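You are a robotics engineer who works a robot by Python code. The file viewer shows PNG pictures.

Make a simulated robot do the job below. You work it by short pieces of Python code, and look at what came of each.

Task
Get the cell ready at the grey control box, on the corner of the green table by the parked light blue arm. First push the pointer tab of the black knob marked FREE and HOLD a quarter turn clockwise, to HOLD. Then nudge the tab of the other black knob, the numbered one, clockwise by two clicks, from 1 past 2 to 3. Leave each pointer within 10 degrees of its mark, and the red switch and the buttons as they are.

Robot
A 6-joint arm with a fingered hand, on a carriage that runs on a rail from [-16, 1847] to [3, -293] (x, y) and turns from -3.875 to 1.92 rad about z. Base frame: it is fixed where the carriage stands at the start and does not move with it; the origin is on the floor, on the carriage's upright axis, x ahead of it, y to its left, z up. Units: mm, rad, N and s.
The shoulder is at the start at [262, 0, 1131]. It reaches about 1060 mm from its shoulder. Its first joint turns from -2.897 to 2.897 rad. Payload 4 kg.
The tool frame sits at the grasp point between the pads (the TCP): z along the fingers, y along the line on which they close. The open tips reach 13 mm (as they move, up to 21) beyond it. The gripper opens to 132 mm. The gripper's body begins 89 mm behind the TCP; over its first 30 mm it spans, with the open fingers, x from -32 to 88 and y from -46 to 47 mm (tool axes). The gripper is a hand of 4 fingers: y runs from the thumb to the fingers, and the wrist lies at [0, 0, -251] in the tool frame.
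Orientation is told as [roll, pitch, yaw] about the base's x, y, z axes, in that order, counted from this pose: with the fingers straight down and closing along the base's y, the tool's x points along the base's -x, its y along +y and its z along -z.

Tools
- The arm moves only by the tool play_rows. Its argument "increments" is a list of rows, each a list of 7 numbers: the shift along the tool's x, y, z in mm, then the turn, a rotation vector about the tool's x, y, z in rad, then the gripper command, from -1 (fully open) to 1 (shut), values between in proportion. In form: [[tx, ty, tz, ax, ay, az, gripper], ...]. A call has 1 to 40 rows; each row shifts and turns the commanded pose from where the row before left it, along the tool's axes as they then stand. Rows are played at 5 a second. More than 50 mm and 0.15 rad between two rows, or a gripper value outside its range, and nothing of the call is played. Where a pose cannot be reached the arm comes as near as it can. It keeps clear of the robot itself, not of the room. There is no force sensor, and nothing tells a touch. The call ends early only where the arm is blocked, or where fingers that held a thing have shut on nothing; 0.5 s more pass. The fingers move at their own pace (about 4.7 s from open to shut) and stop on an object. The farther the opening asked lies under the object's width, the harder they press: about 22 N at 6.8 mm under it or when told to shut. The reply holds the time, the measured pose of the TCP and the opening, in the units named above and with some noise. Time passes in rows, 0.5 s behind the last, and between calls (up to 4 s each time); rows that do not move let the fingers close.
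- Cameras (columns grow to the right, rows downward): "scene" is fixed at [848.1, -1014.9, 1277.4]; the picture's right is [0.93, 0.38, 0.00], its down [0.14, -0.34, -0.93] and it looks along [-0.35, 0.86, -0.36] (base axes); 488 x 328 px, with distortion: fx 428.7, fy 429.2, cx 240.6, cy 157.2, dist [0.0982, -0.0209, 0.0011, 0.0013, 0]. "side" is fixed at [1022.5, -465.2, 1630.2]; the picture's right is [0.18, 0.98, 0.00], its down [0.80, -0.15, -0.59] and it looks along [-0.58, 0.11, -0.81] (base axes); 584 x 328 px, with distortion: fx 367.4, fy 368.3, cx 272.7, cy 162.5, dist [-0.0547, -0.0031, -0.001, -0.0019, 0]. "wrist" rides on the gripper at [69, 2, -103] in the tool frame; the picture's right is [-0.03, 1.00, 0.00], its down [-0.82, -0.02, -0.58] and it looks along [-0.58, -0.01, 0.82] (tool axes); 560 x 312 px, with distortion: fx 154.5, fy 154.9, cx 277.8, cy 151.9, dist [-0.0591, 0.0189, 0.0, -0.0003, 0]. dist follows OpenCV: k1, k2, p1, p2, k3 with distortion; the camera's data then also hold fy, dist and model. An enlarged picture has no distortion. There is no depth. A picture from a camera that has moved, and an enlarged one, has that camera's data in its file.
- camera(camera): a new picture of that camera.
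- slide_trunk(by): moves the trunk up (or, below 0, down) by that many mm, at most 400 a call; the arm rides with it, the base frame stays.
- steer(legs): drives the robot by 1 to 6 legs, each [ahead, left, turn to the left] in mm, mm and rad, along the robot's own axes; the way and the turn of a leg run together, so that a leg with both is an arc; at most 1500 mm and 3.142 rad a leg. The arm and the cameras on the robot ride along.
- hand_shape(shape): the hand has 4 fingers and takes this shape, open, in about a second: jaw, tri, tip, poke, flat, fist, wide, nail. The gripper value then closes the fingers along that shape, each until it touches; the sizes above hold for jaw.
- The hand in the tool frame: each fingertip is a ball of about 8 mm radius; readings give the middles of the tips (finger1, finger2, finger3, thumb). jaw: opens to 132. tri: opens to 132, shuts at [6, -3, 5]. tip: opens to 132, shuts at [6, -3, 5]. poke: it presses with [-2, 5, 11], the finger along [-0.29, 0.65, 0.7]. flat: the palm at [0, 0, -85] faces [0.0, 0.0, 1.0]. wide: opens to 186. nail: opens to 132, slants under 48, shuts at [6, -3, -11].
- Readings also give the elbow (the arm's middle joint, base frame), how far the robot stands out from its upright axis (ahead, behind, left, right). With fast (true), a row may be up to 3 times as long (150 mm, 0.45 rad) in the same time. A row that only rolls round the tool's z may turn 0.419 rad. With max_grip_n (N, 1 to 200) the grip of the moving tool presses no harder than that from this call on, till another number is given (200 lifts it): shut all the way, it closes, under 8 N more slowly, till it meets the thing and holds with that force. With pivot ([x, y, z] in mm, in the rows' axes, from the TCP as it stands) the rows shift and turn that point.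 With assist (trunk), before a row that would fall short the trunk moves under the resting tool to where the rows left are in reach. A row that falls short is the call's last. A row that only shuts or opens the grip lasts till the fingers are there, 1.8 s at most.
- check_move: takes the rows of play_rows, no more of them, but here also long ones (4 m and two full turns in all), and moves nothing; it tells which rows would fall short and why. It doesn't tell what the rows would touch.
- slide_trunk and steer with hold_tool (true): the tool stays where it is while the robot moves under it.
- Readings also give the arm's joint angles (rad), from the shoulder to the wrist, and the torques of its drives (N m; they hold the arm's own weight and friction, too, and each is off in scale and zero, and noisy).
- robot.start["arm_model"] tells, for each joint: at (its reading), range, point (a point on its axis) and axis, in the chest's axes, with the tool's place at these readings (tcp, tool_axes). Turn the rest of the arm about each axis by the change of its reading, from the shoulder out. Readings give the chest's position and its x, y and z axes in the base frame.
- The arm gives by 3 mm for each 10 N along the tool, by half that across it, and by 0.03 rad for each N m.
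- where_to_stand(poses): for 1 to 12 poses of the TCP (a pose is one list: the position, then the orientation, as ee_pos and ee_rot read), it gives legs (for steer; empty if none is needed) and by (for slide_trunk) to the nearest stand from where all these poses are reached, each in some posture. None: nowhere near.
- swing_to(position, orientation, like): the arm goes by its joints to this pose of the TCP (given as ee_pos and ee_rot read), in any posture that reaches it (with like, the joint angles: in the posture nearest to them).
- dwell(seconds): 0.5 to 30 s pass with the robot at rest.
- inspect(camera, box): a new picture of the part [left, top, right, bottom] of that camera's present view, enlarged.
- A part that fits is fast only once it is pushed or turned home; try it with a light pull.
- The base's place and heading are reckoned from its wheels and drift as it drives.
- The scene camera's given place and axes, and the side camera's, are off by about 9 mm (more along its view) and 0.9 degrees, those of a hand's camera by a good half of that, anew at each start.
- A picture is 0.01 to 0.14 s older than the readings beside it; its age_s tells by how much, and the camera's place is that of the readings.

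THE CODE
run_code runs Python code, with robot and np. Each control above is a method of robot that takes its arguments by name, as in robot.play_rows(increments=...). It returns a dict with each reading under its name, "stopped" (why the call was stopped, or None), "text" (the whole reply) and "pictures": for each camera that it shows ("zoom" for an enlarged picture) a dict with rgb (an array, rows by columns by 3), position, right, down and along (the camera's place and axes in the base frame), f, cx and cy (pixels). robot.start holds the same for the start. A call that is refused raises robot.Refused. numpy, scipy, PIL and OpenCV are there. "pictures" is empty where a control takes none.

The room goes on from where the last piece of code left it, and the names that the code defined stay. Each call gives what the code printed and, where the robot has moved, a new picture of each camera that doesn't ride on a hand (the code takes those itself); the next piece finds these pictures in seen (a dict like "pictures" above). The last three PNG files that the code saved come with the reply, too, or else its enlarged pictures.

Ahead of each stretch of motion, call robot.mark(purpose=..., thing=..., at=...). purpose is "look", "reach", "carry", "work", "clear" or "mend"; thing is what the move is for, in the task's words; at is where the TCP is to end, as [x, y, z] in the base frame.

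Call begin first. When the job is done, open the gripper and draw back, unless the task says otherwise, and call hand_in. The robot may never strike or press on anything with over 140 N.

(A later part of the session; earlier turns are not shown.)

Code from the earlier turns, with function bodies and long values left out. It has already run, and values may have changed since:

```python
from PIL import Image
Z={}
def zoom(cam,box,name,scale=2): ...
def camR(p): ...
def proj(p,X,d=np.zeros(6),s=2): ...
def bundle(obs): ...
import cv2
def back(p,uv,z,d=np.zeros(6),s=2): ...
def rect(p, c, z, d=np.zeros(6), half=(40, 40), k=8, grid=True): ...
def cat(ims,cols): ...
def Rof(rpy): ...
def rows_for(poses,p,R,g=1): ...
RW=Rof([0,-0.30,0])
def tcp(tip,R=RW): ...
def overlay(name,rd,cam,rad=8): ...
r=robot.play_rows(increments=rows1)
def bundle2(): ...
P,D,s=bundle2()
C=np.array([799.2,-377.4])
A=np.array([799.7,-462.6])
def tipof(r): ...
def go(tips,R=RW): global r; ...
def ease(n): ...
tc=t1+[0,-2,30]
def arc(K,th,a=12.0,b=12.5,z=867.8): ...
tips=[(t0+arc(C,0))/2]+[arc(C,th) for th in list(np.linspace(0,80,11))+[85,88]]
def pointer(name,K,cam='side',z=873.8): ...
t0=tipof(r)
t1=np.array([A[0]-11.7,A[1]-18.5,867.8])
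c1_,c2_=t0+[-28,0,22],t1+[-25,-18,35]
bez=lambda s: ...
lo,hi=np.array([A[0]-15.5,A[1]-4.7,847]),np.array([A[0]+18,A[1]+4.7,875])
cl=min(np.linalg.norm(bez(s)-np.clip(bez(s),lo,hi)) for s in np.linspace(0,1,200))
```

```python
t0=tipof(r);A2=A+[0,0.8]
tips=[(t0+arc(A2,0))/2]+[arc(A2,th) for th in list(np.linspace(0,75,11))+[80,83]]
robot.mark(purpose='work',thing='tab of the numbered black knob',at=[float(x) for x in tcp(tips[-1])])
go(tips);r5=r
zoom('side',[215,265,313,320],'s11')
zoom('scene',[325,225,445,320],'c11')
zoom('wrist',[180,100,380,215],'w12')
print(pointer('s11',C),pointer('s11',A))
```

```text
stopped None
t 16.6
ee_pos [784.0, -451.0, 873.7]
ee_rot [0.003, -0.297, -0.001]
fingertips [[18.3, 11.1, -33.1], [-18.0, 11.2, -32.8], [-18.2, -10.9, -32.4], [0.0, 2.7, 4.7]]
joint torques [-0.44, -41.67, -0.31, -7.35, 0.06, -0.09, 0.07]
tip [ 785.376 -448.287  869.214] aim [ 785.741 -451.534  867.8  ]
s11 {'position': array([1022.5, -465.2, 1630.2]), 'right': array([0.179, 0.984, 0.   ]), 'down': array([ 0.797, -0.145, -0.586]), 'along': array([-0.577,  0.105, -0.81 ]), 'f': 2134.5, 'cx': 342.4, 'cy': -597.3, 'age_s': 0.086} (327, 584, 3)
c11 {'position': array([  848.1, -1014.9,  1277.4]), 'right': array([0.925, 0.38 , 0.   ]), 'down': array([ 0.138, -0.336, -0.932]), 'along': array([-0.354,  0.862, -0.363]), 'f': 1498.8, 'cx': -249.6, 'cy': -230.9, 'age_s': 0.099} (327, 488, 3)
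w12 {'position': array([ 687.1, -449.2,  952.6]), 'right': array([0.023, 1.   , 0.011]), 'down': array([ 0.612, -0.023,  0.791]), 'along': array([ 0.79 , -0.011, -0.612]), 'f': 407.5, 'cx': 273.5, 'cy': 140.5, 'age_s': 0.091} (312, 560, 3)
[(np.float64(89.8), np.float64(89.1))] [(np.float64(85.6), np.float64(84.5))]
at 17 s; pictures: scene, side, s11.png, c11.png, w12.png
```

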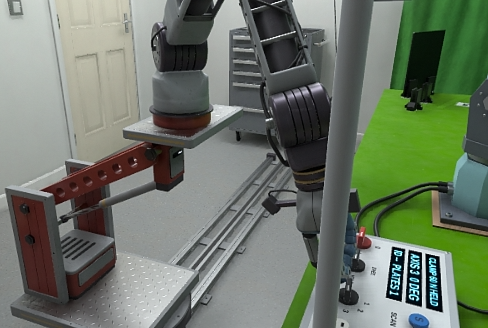

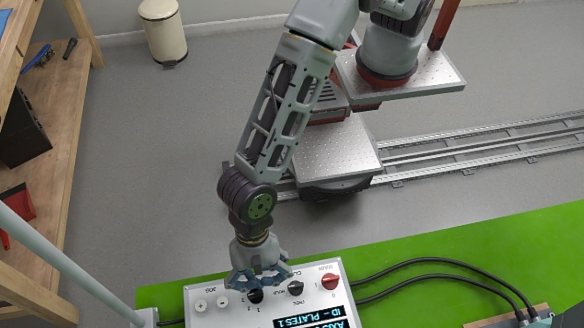

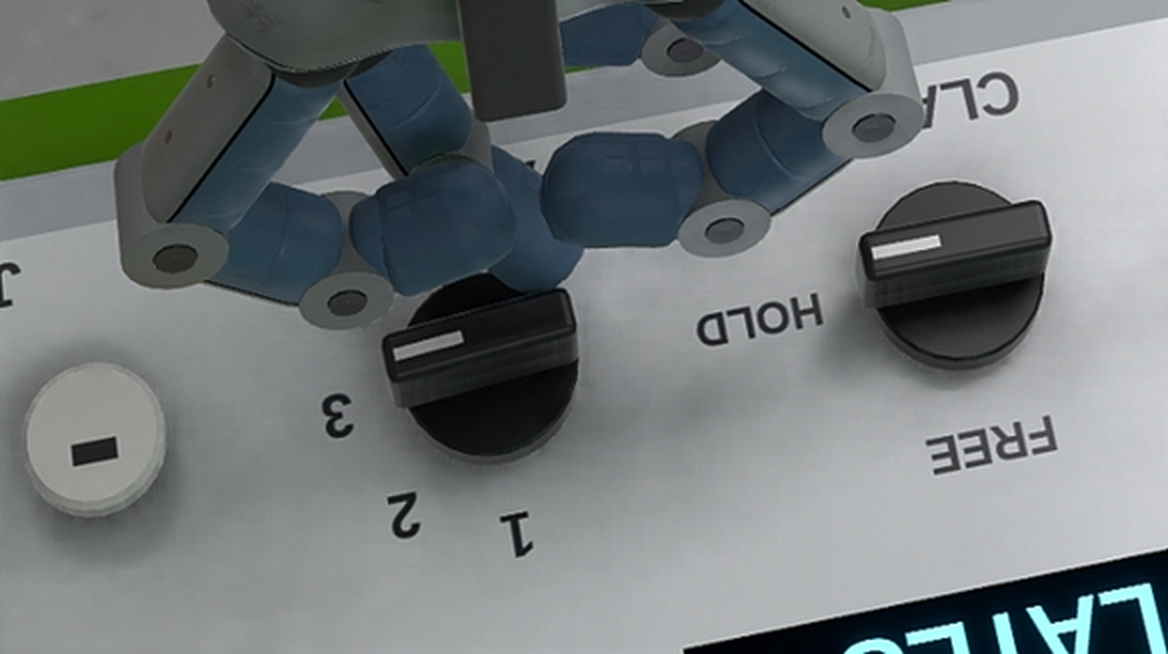

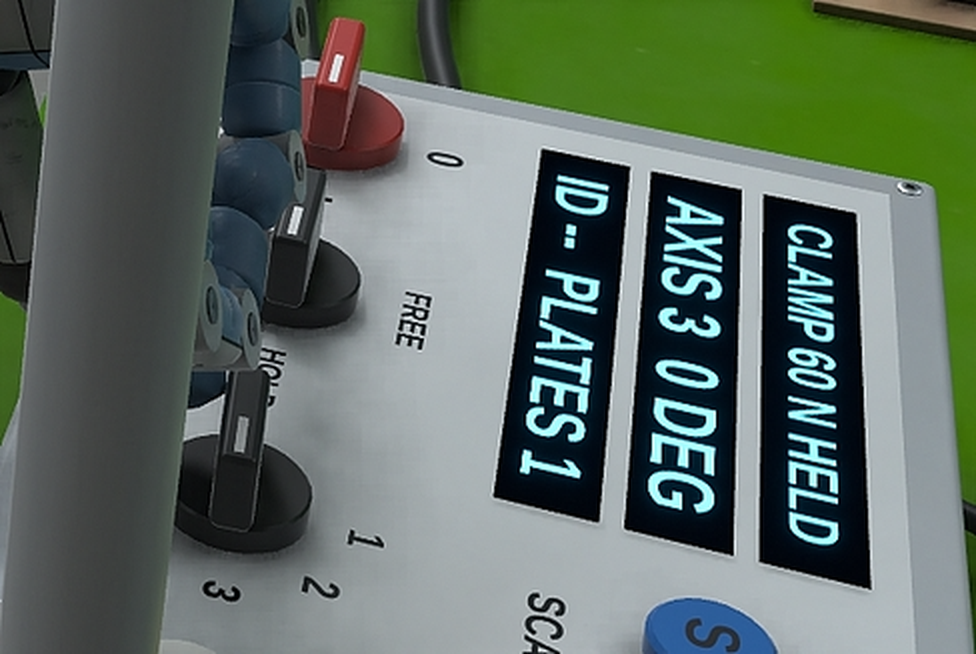

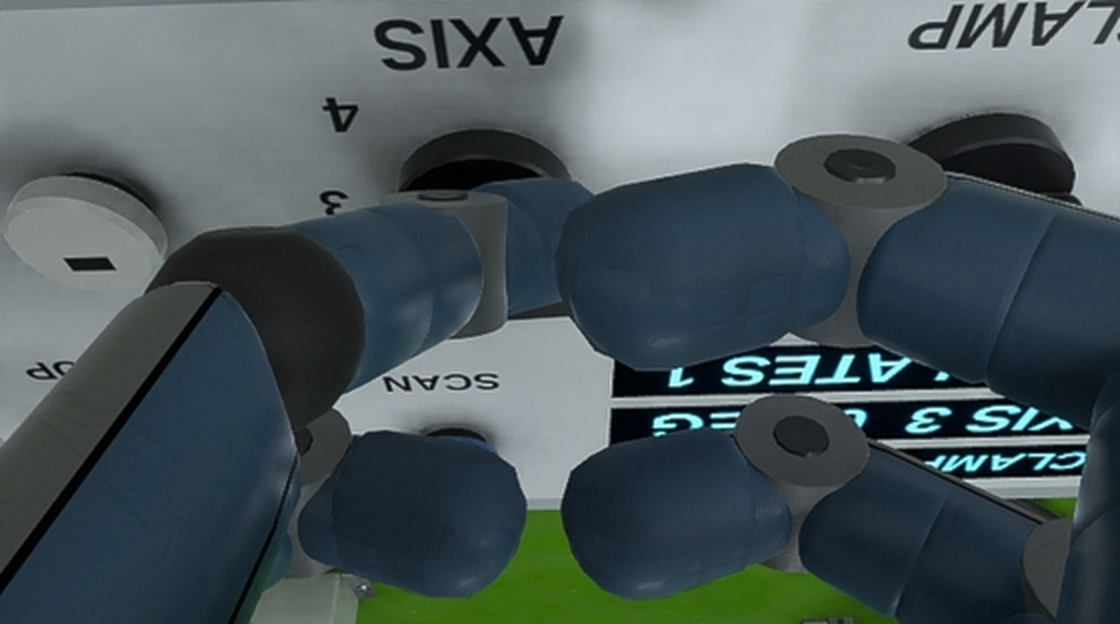

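```python
p=np.array(r['ee_pos']);R=Rof(r['ee_rot'])
pe=p+[-110,0,150];pc=p+[-50,0,30]
poses=[((1-s)**2*p+2*s*(1-s)*pc+s*s*pe,R) for s in ease(9)]
rows=rows_for(poses,p,R)
for a in rows[5:]: a[6]=-1.0
robot.mark(purpose='clear',thing='grey control box',at=[float(x) for x in pe])
r=robot.play_rows(increments=rows);print(r['text'])
if r['stopped'] is None and r['width']<60:
    r=robot.hand_shape(shape='jaw');print(r['text'])
zoom('side',[235,262,350,326],'s12')
zoom('scene',[320,220,470,328],'c12')
zoom('wrist',[190,80,400,200],'w13')
print(pointer('s12',C),pointer('s12',A))
M=P['Mi'][:2]+[0,4];print('red',pointer('s1',M),pointer('s12',M))
```

```text
t: 18.8
ee_pos: [673.9, -451.2, 1024.1]
ee_rot: [0.003, -0.297, -0.002]
width: 0.0
shape: poke
fingertips: [[18.3, 11.1, -33.1], [-18.0, 11.2, -32.8], [-18.2, -10.9, -32.4], [-0.1, -0.6, 4.5]]
joint angles: [0.929, 0.536, 0.0, 1.731, 0.363, 0.73, -2.752]
joint torques: [-0.42, -32.89, -0.19, -8.07, -0.06, -0.02, 0.13]
elbow: [412.5, -201.1, 1473.3]
joints allow a turn about the tool's z of: [5.76, -0.175]
trunk travel left (down, up): [-447.0, 181.0]
robot x, y, heading: [1.4, -1.8, 0.0]
stands out: [697.0, 300.0, 2078.0, 524.0]
chest position: [262.1, -1.0, 1131.7]
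chest axes: [[1.0, 0.0, 0.0], [0.0, 1.0, 0.0], [0.0, 0.0, 1.0]]
t: 19.7
ee_pos: [674.1, -451.4, 1023.9]
ee_rot: [0.003, -0.297, -0.001]
width: 131.0
shape: jaw
fingertips: [[17.8, 72.4, 6.0], [-17.8, 73.3, 5.8], [-18.5, -72.8, 5.9], [17.2, -71.5, 5.7]]
joint angles: [0.927, 0.538, 0.0, 1.73, 0.361, 0.73, -2.751]
joint torques: [-0.35, -34.14, -0.44, -7.77, -0.02, -0.13, 0.08]
elbow: [412.5, -201.1, 1473.3]
trunk travel left (down, up): [-447.0, 181.0]
robot x, y, heading: [1.4, -1.8, 0.0]
stands out: [704.0, 300.0, 2078.0, 533.0]
chest position: [262.1, -1.0, 1131.7]
chest axes: [[1.0, 0.0, 0.0], [0.0, 1.0, 0.0], [0.0, 0.0, 1.0]]
s12 {'position': array([1022.5, -465.2, 1630.2]), 'right': array([0.179, 0.984, 0.   ]), 'down': array([ 0.797, -0.145, -0.586]), 'along': array([-0.577,  0.105, -0.81 ]), 'f': 1821.0, 'cx': 191.2, 'cy': -494.5, 'age_s': 0.082} (327, 584, 3)
c12 {'position': array([  848.1, -1014.9,  1277.4]), 'right': array([0.925, 0.38 , 0.   ]), 'down': array([ 0.138, -0.336, -0.932]), 'along': array([-0.354,  0.862, -0.363]), 'f': 1318.1, 'cx': -218.4, 'cy': -187.3, 'age_s': 0.094} (327, 488, 3)
w13 {'position': array([ 578.6, -450. , 1102.8]), 'right': array([0.026, 1.   , 0.01 ]), 'down': array([ 0.611, -0.023,  0.791]), 'along': array([ 0.791, -0.014, -0.612]), 'f': 387.6, 'cx': 233.6, 'cy': 187.1, 'age_s': 0.086} (312, 560, 3)
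[(np.float64(89.5), np.float64(89.2))] [(np.float64(85.5), np.float64(84.7))]
red [(np.float64(89.6), np.float64(89.6))] [(np.float64(-98.5), np.float64(-85.4)), (np.float64(89.7), np.float64(89.4))]
at 20 s; pictures: scene, side, s12.png, c12.png, w13.png
```

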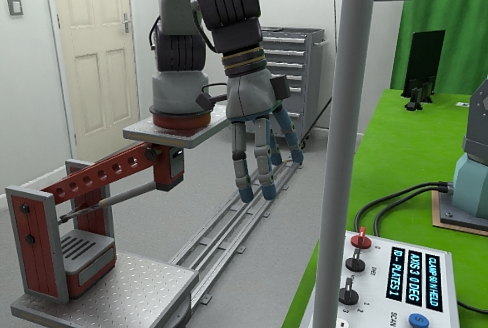

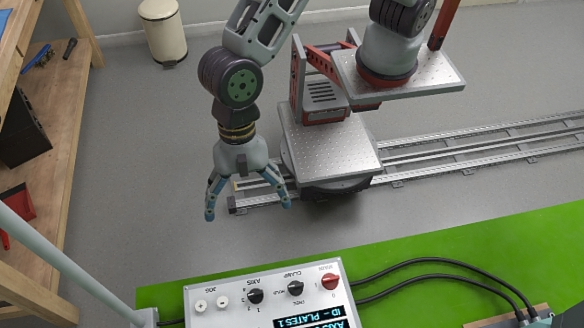

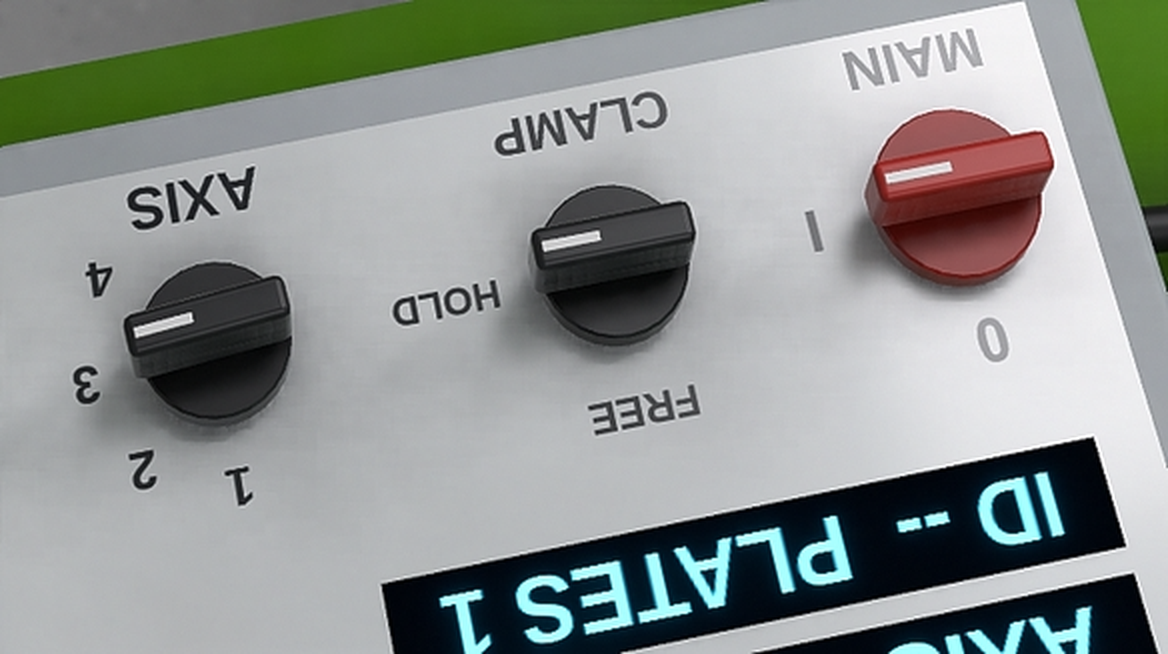

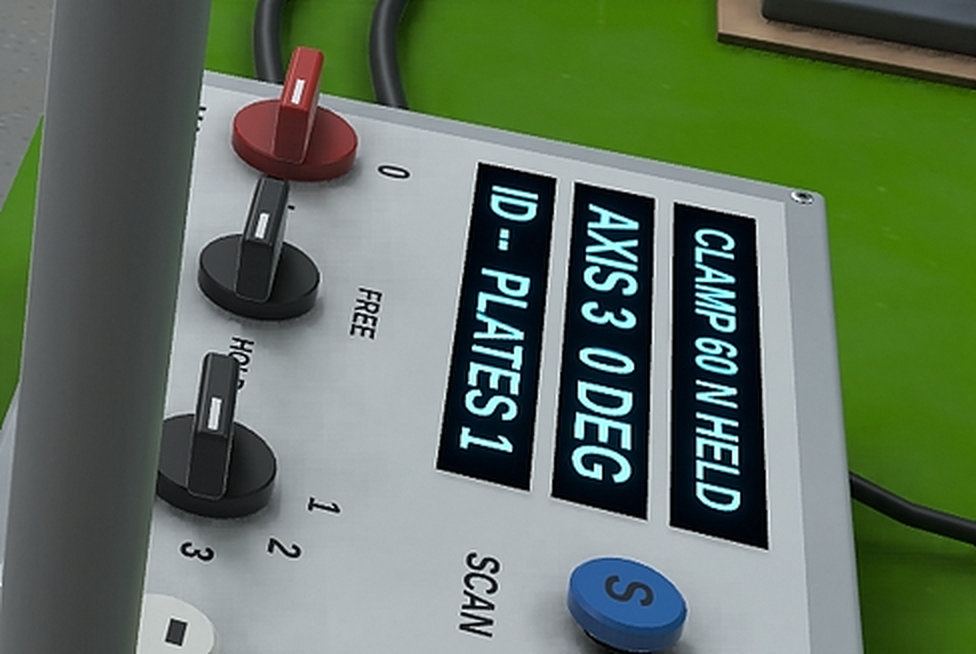

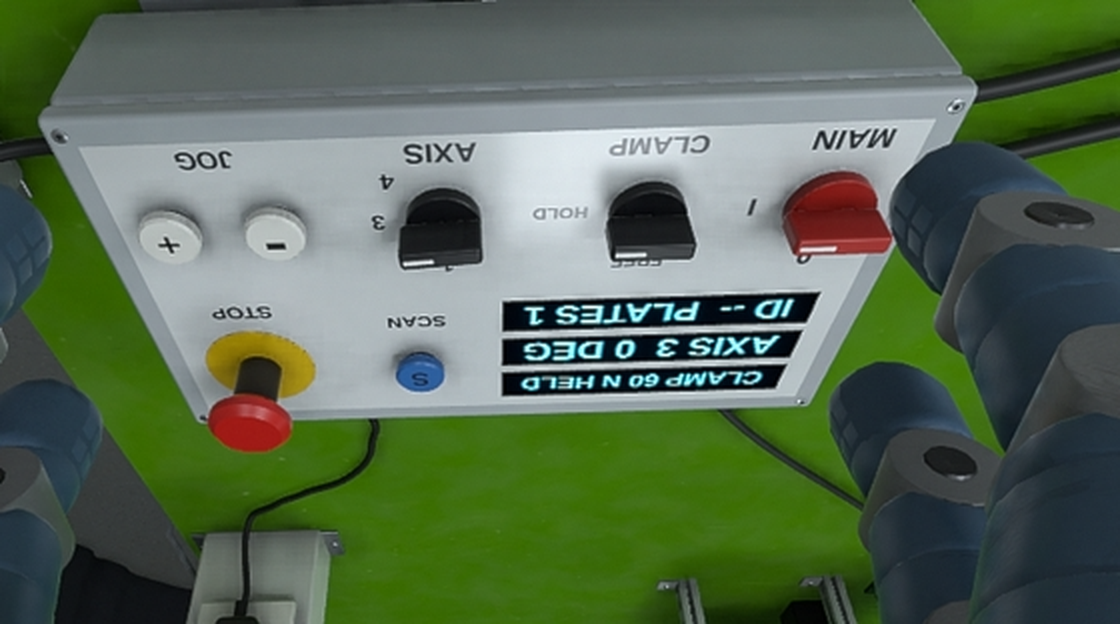

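Request:
hand_in()

```text
Handed in.
```

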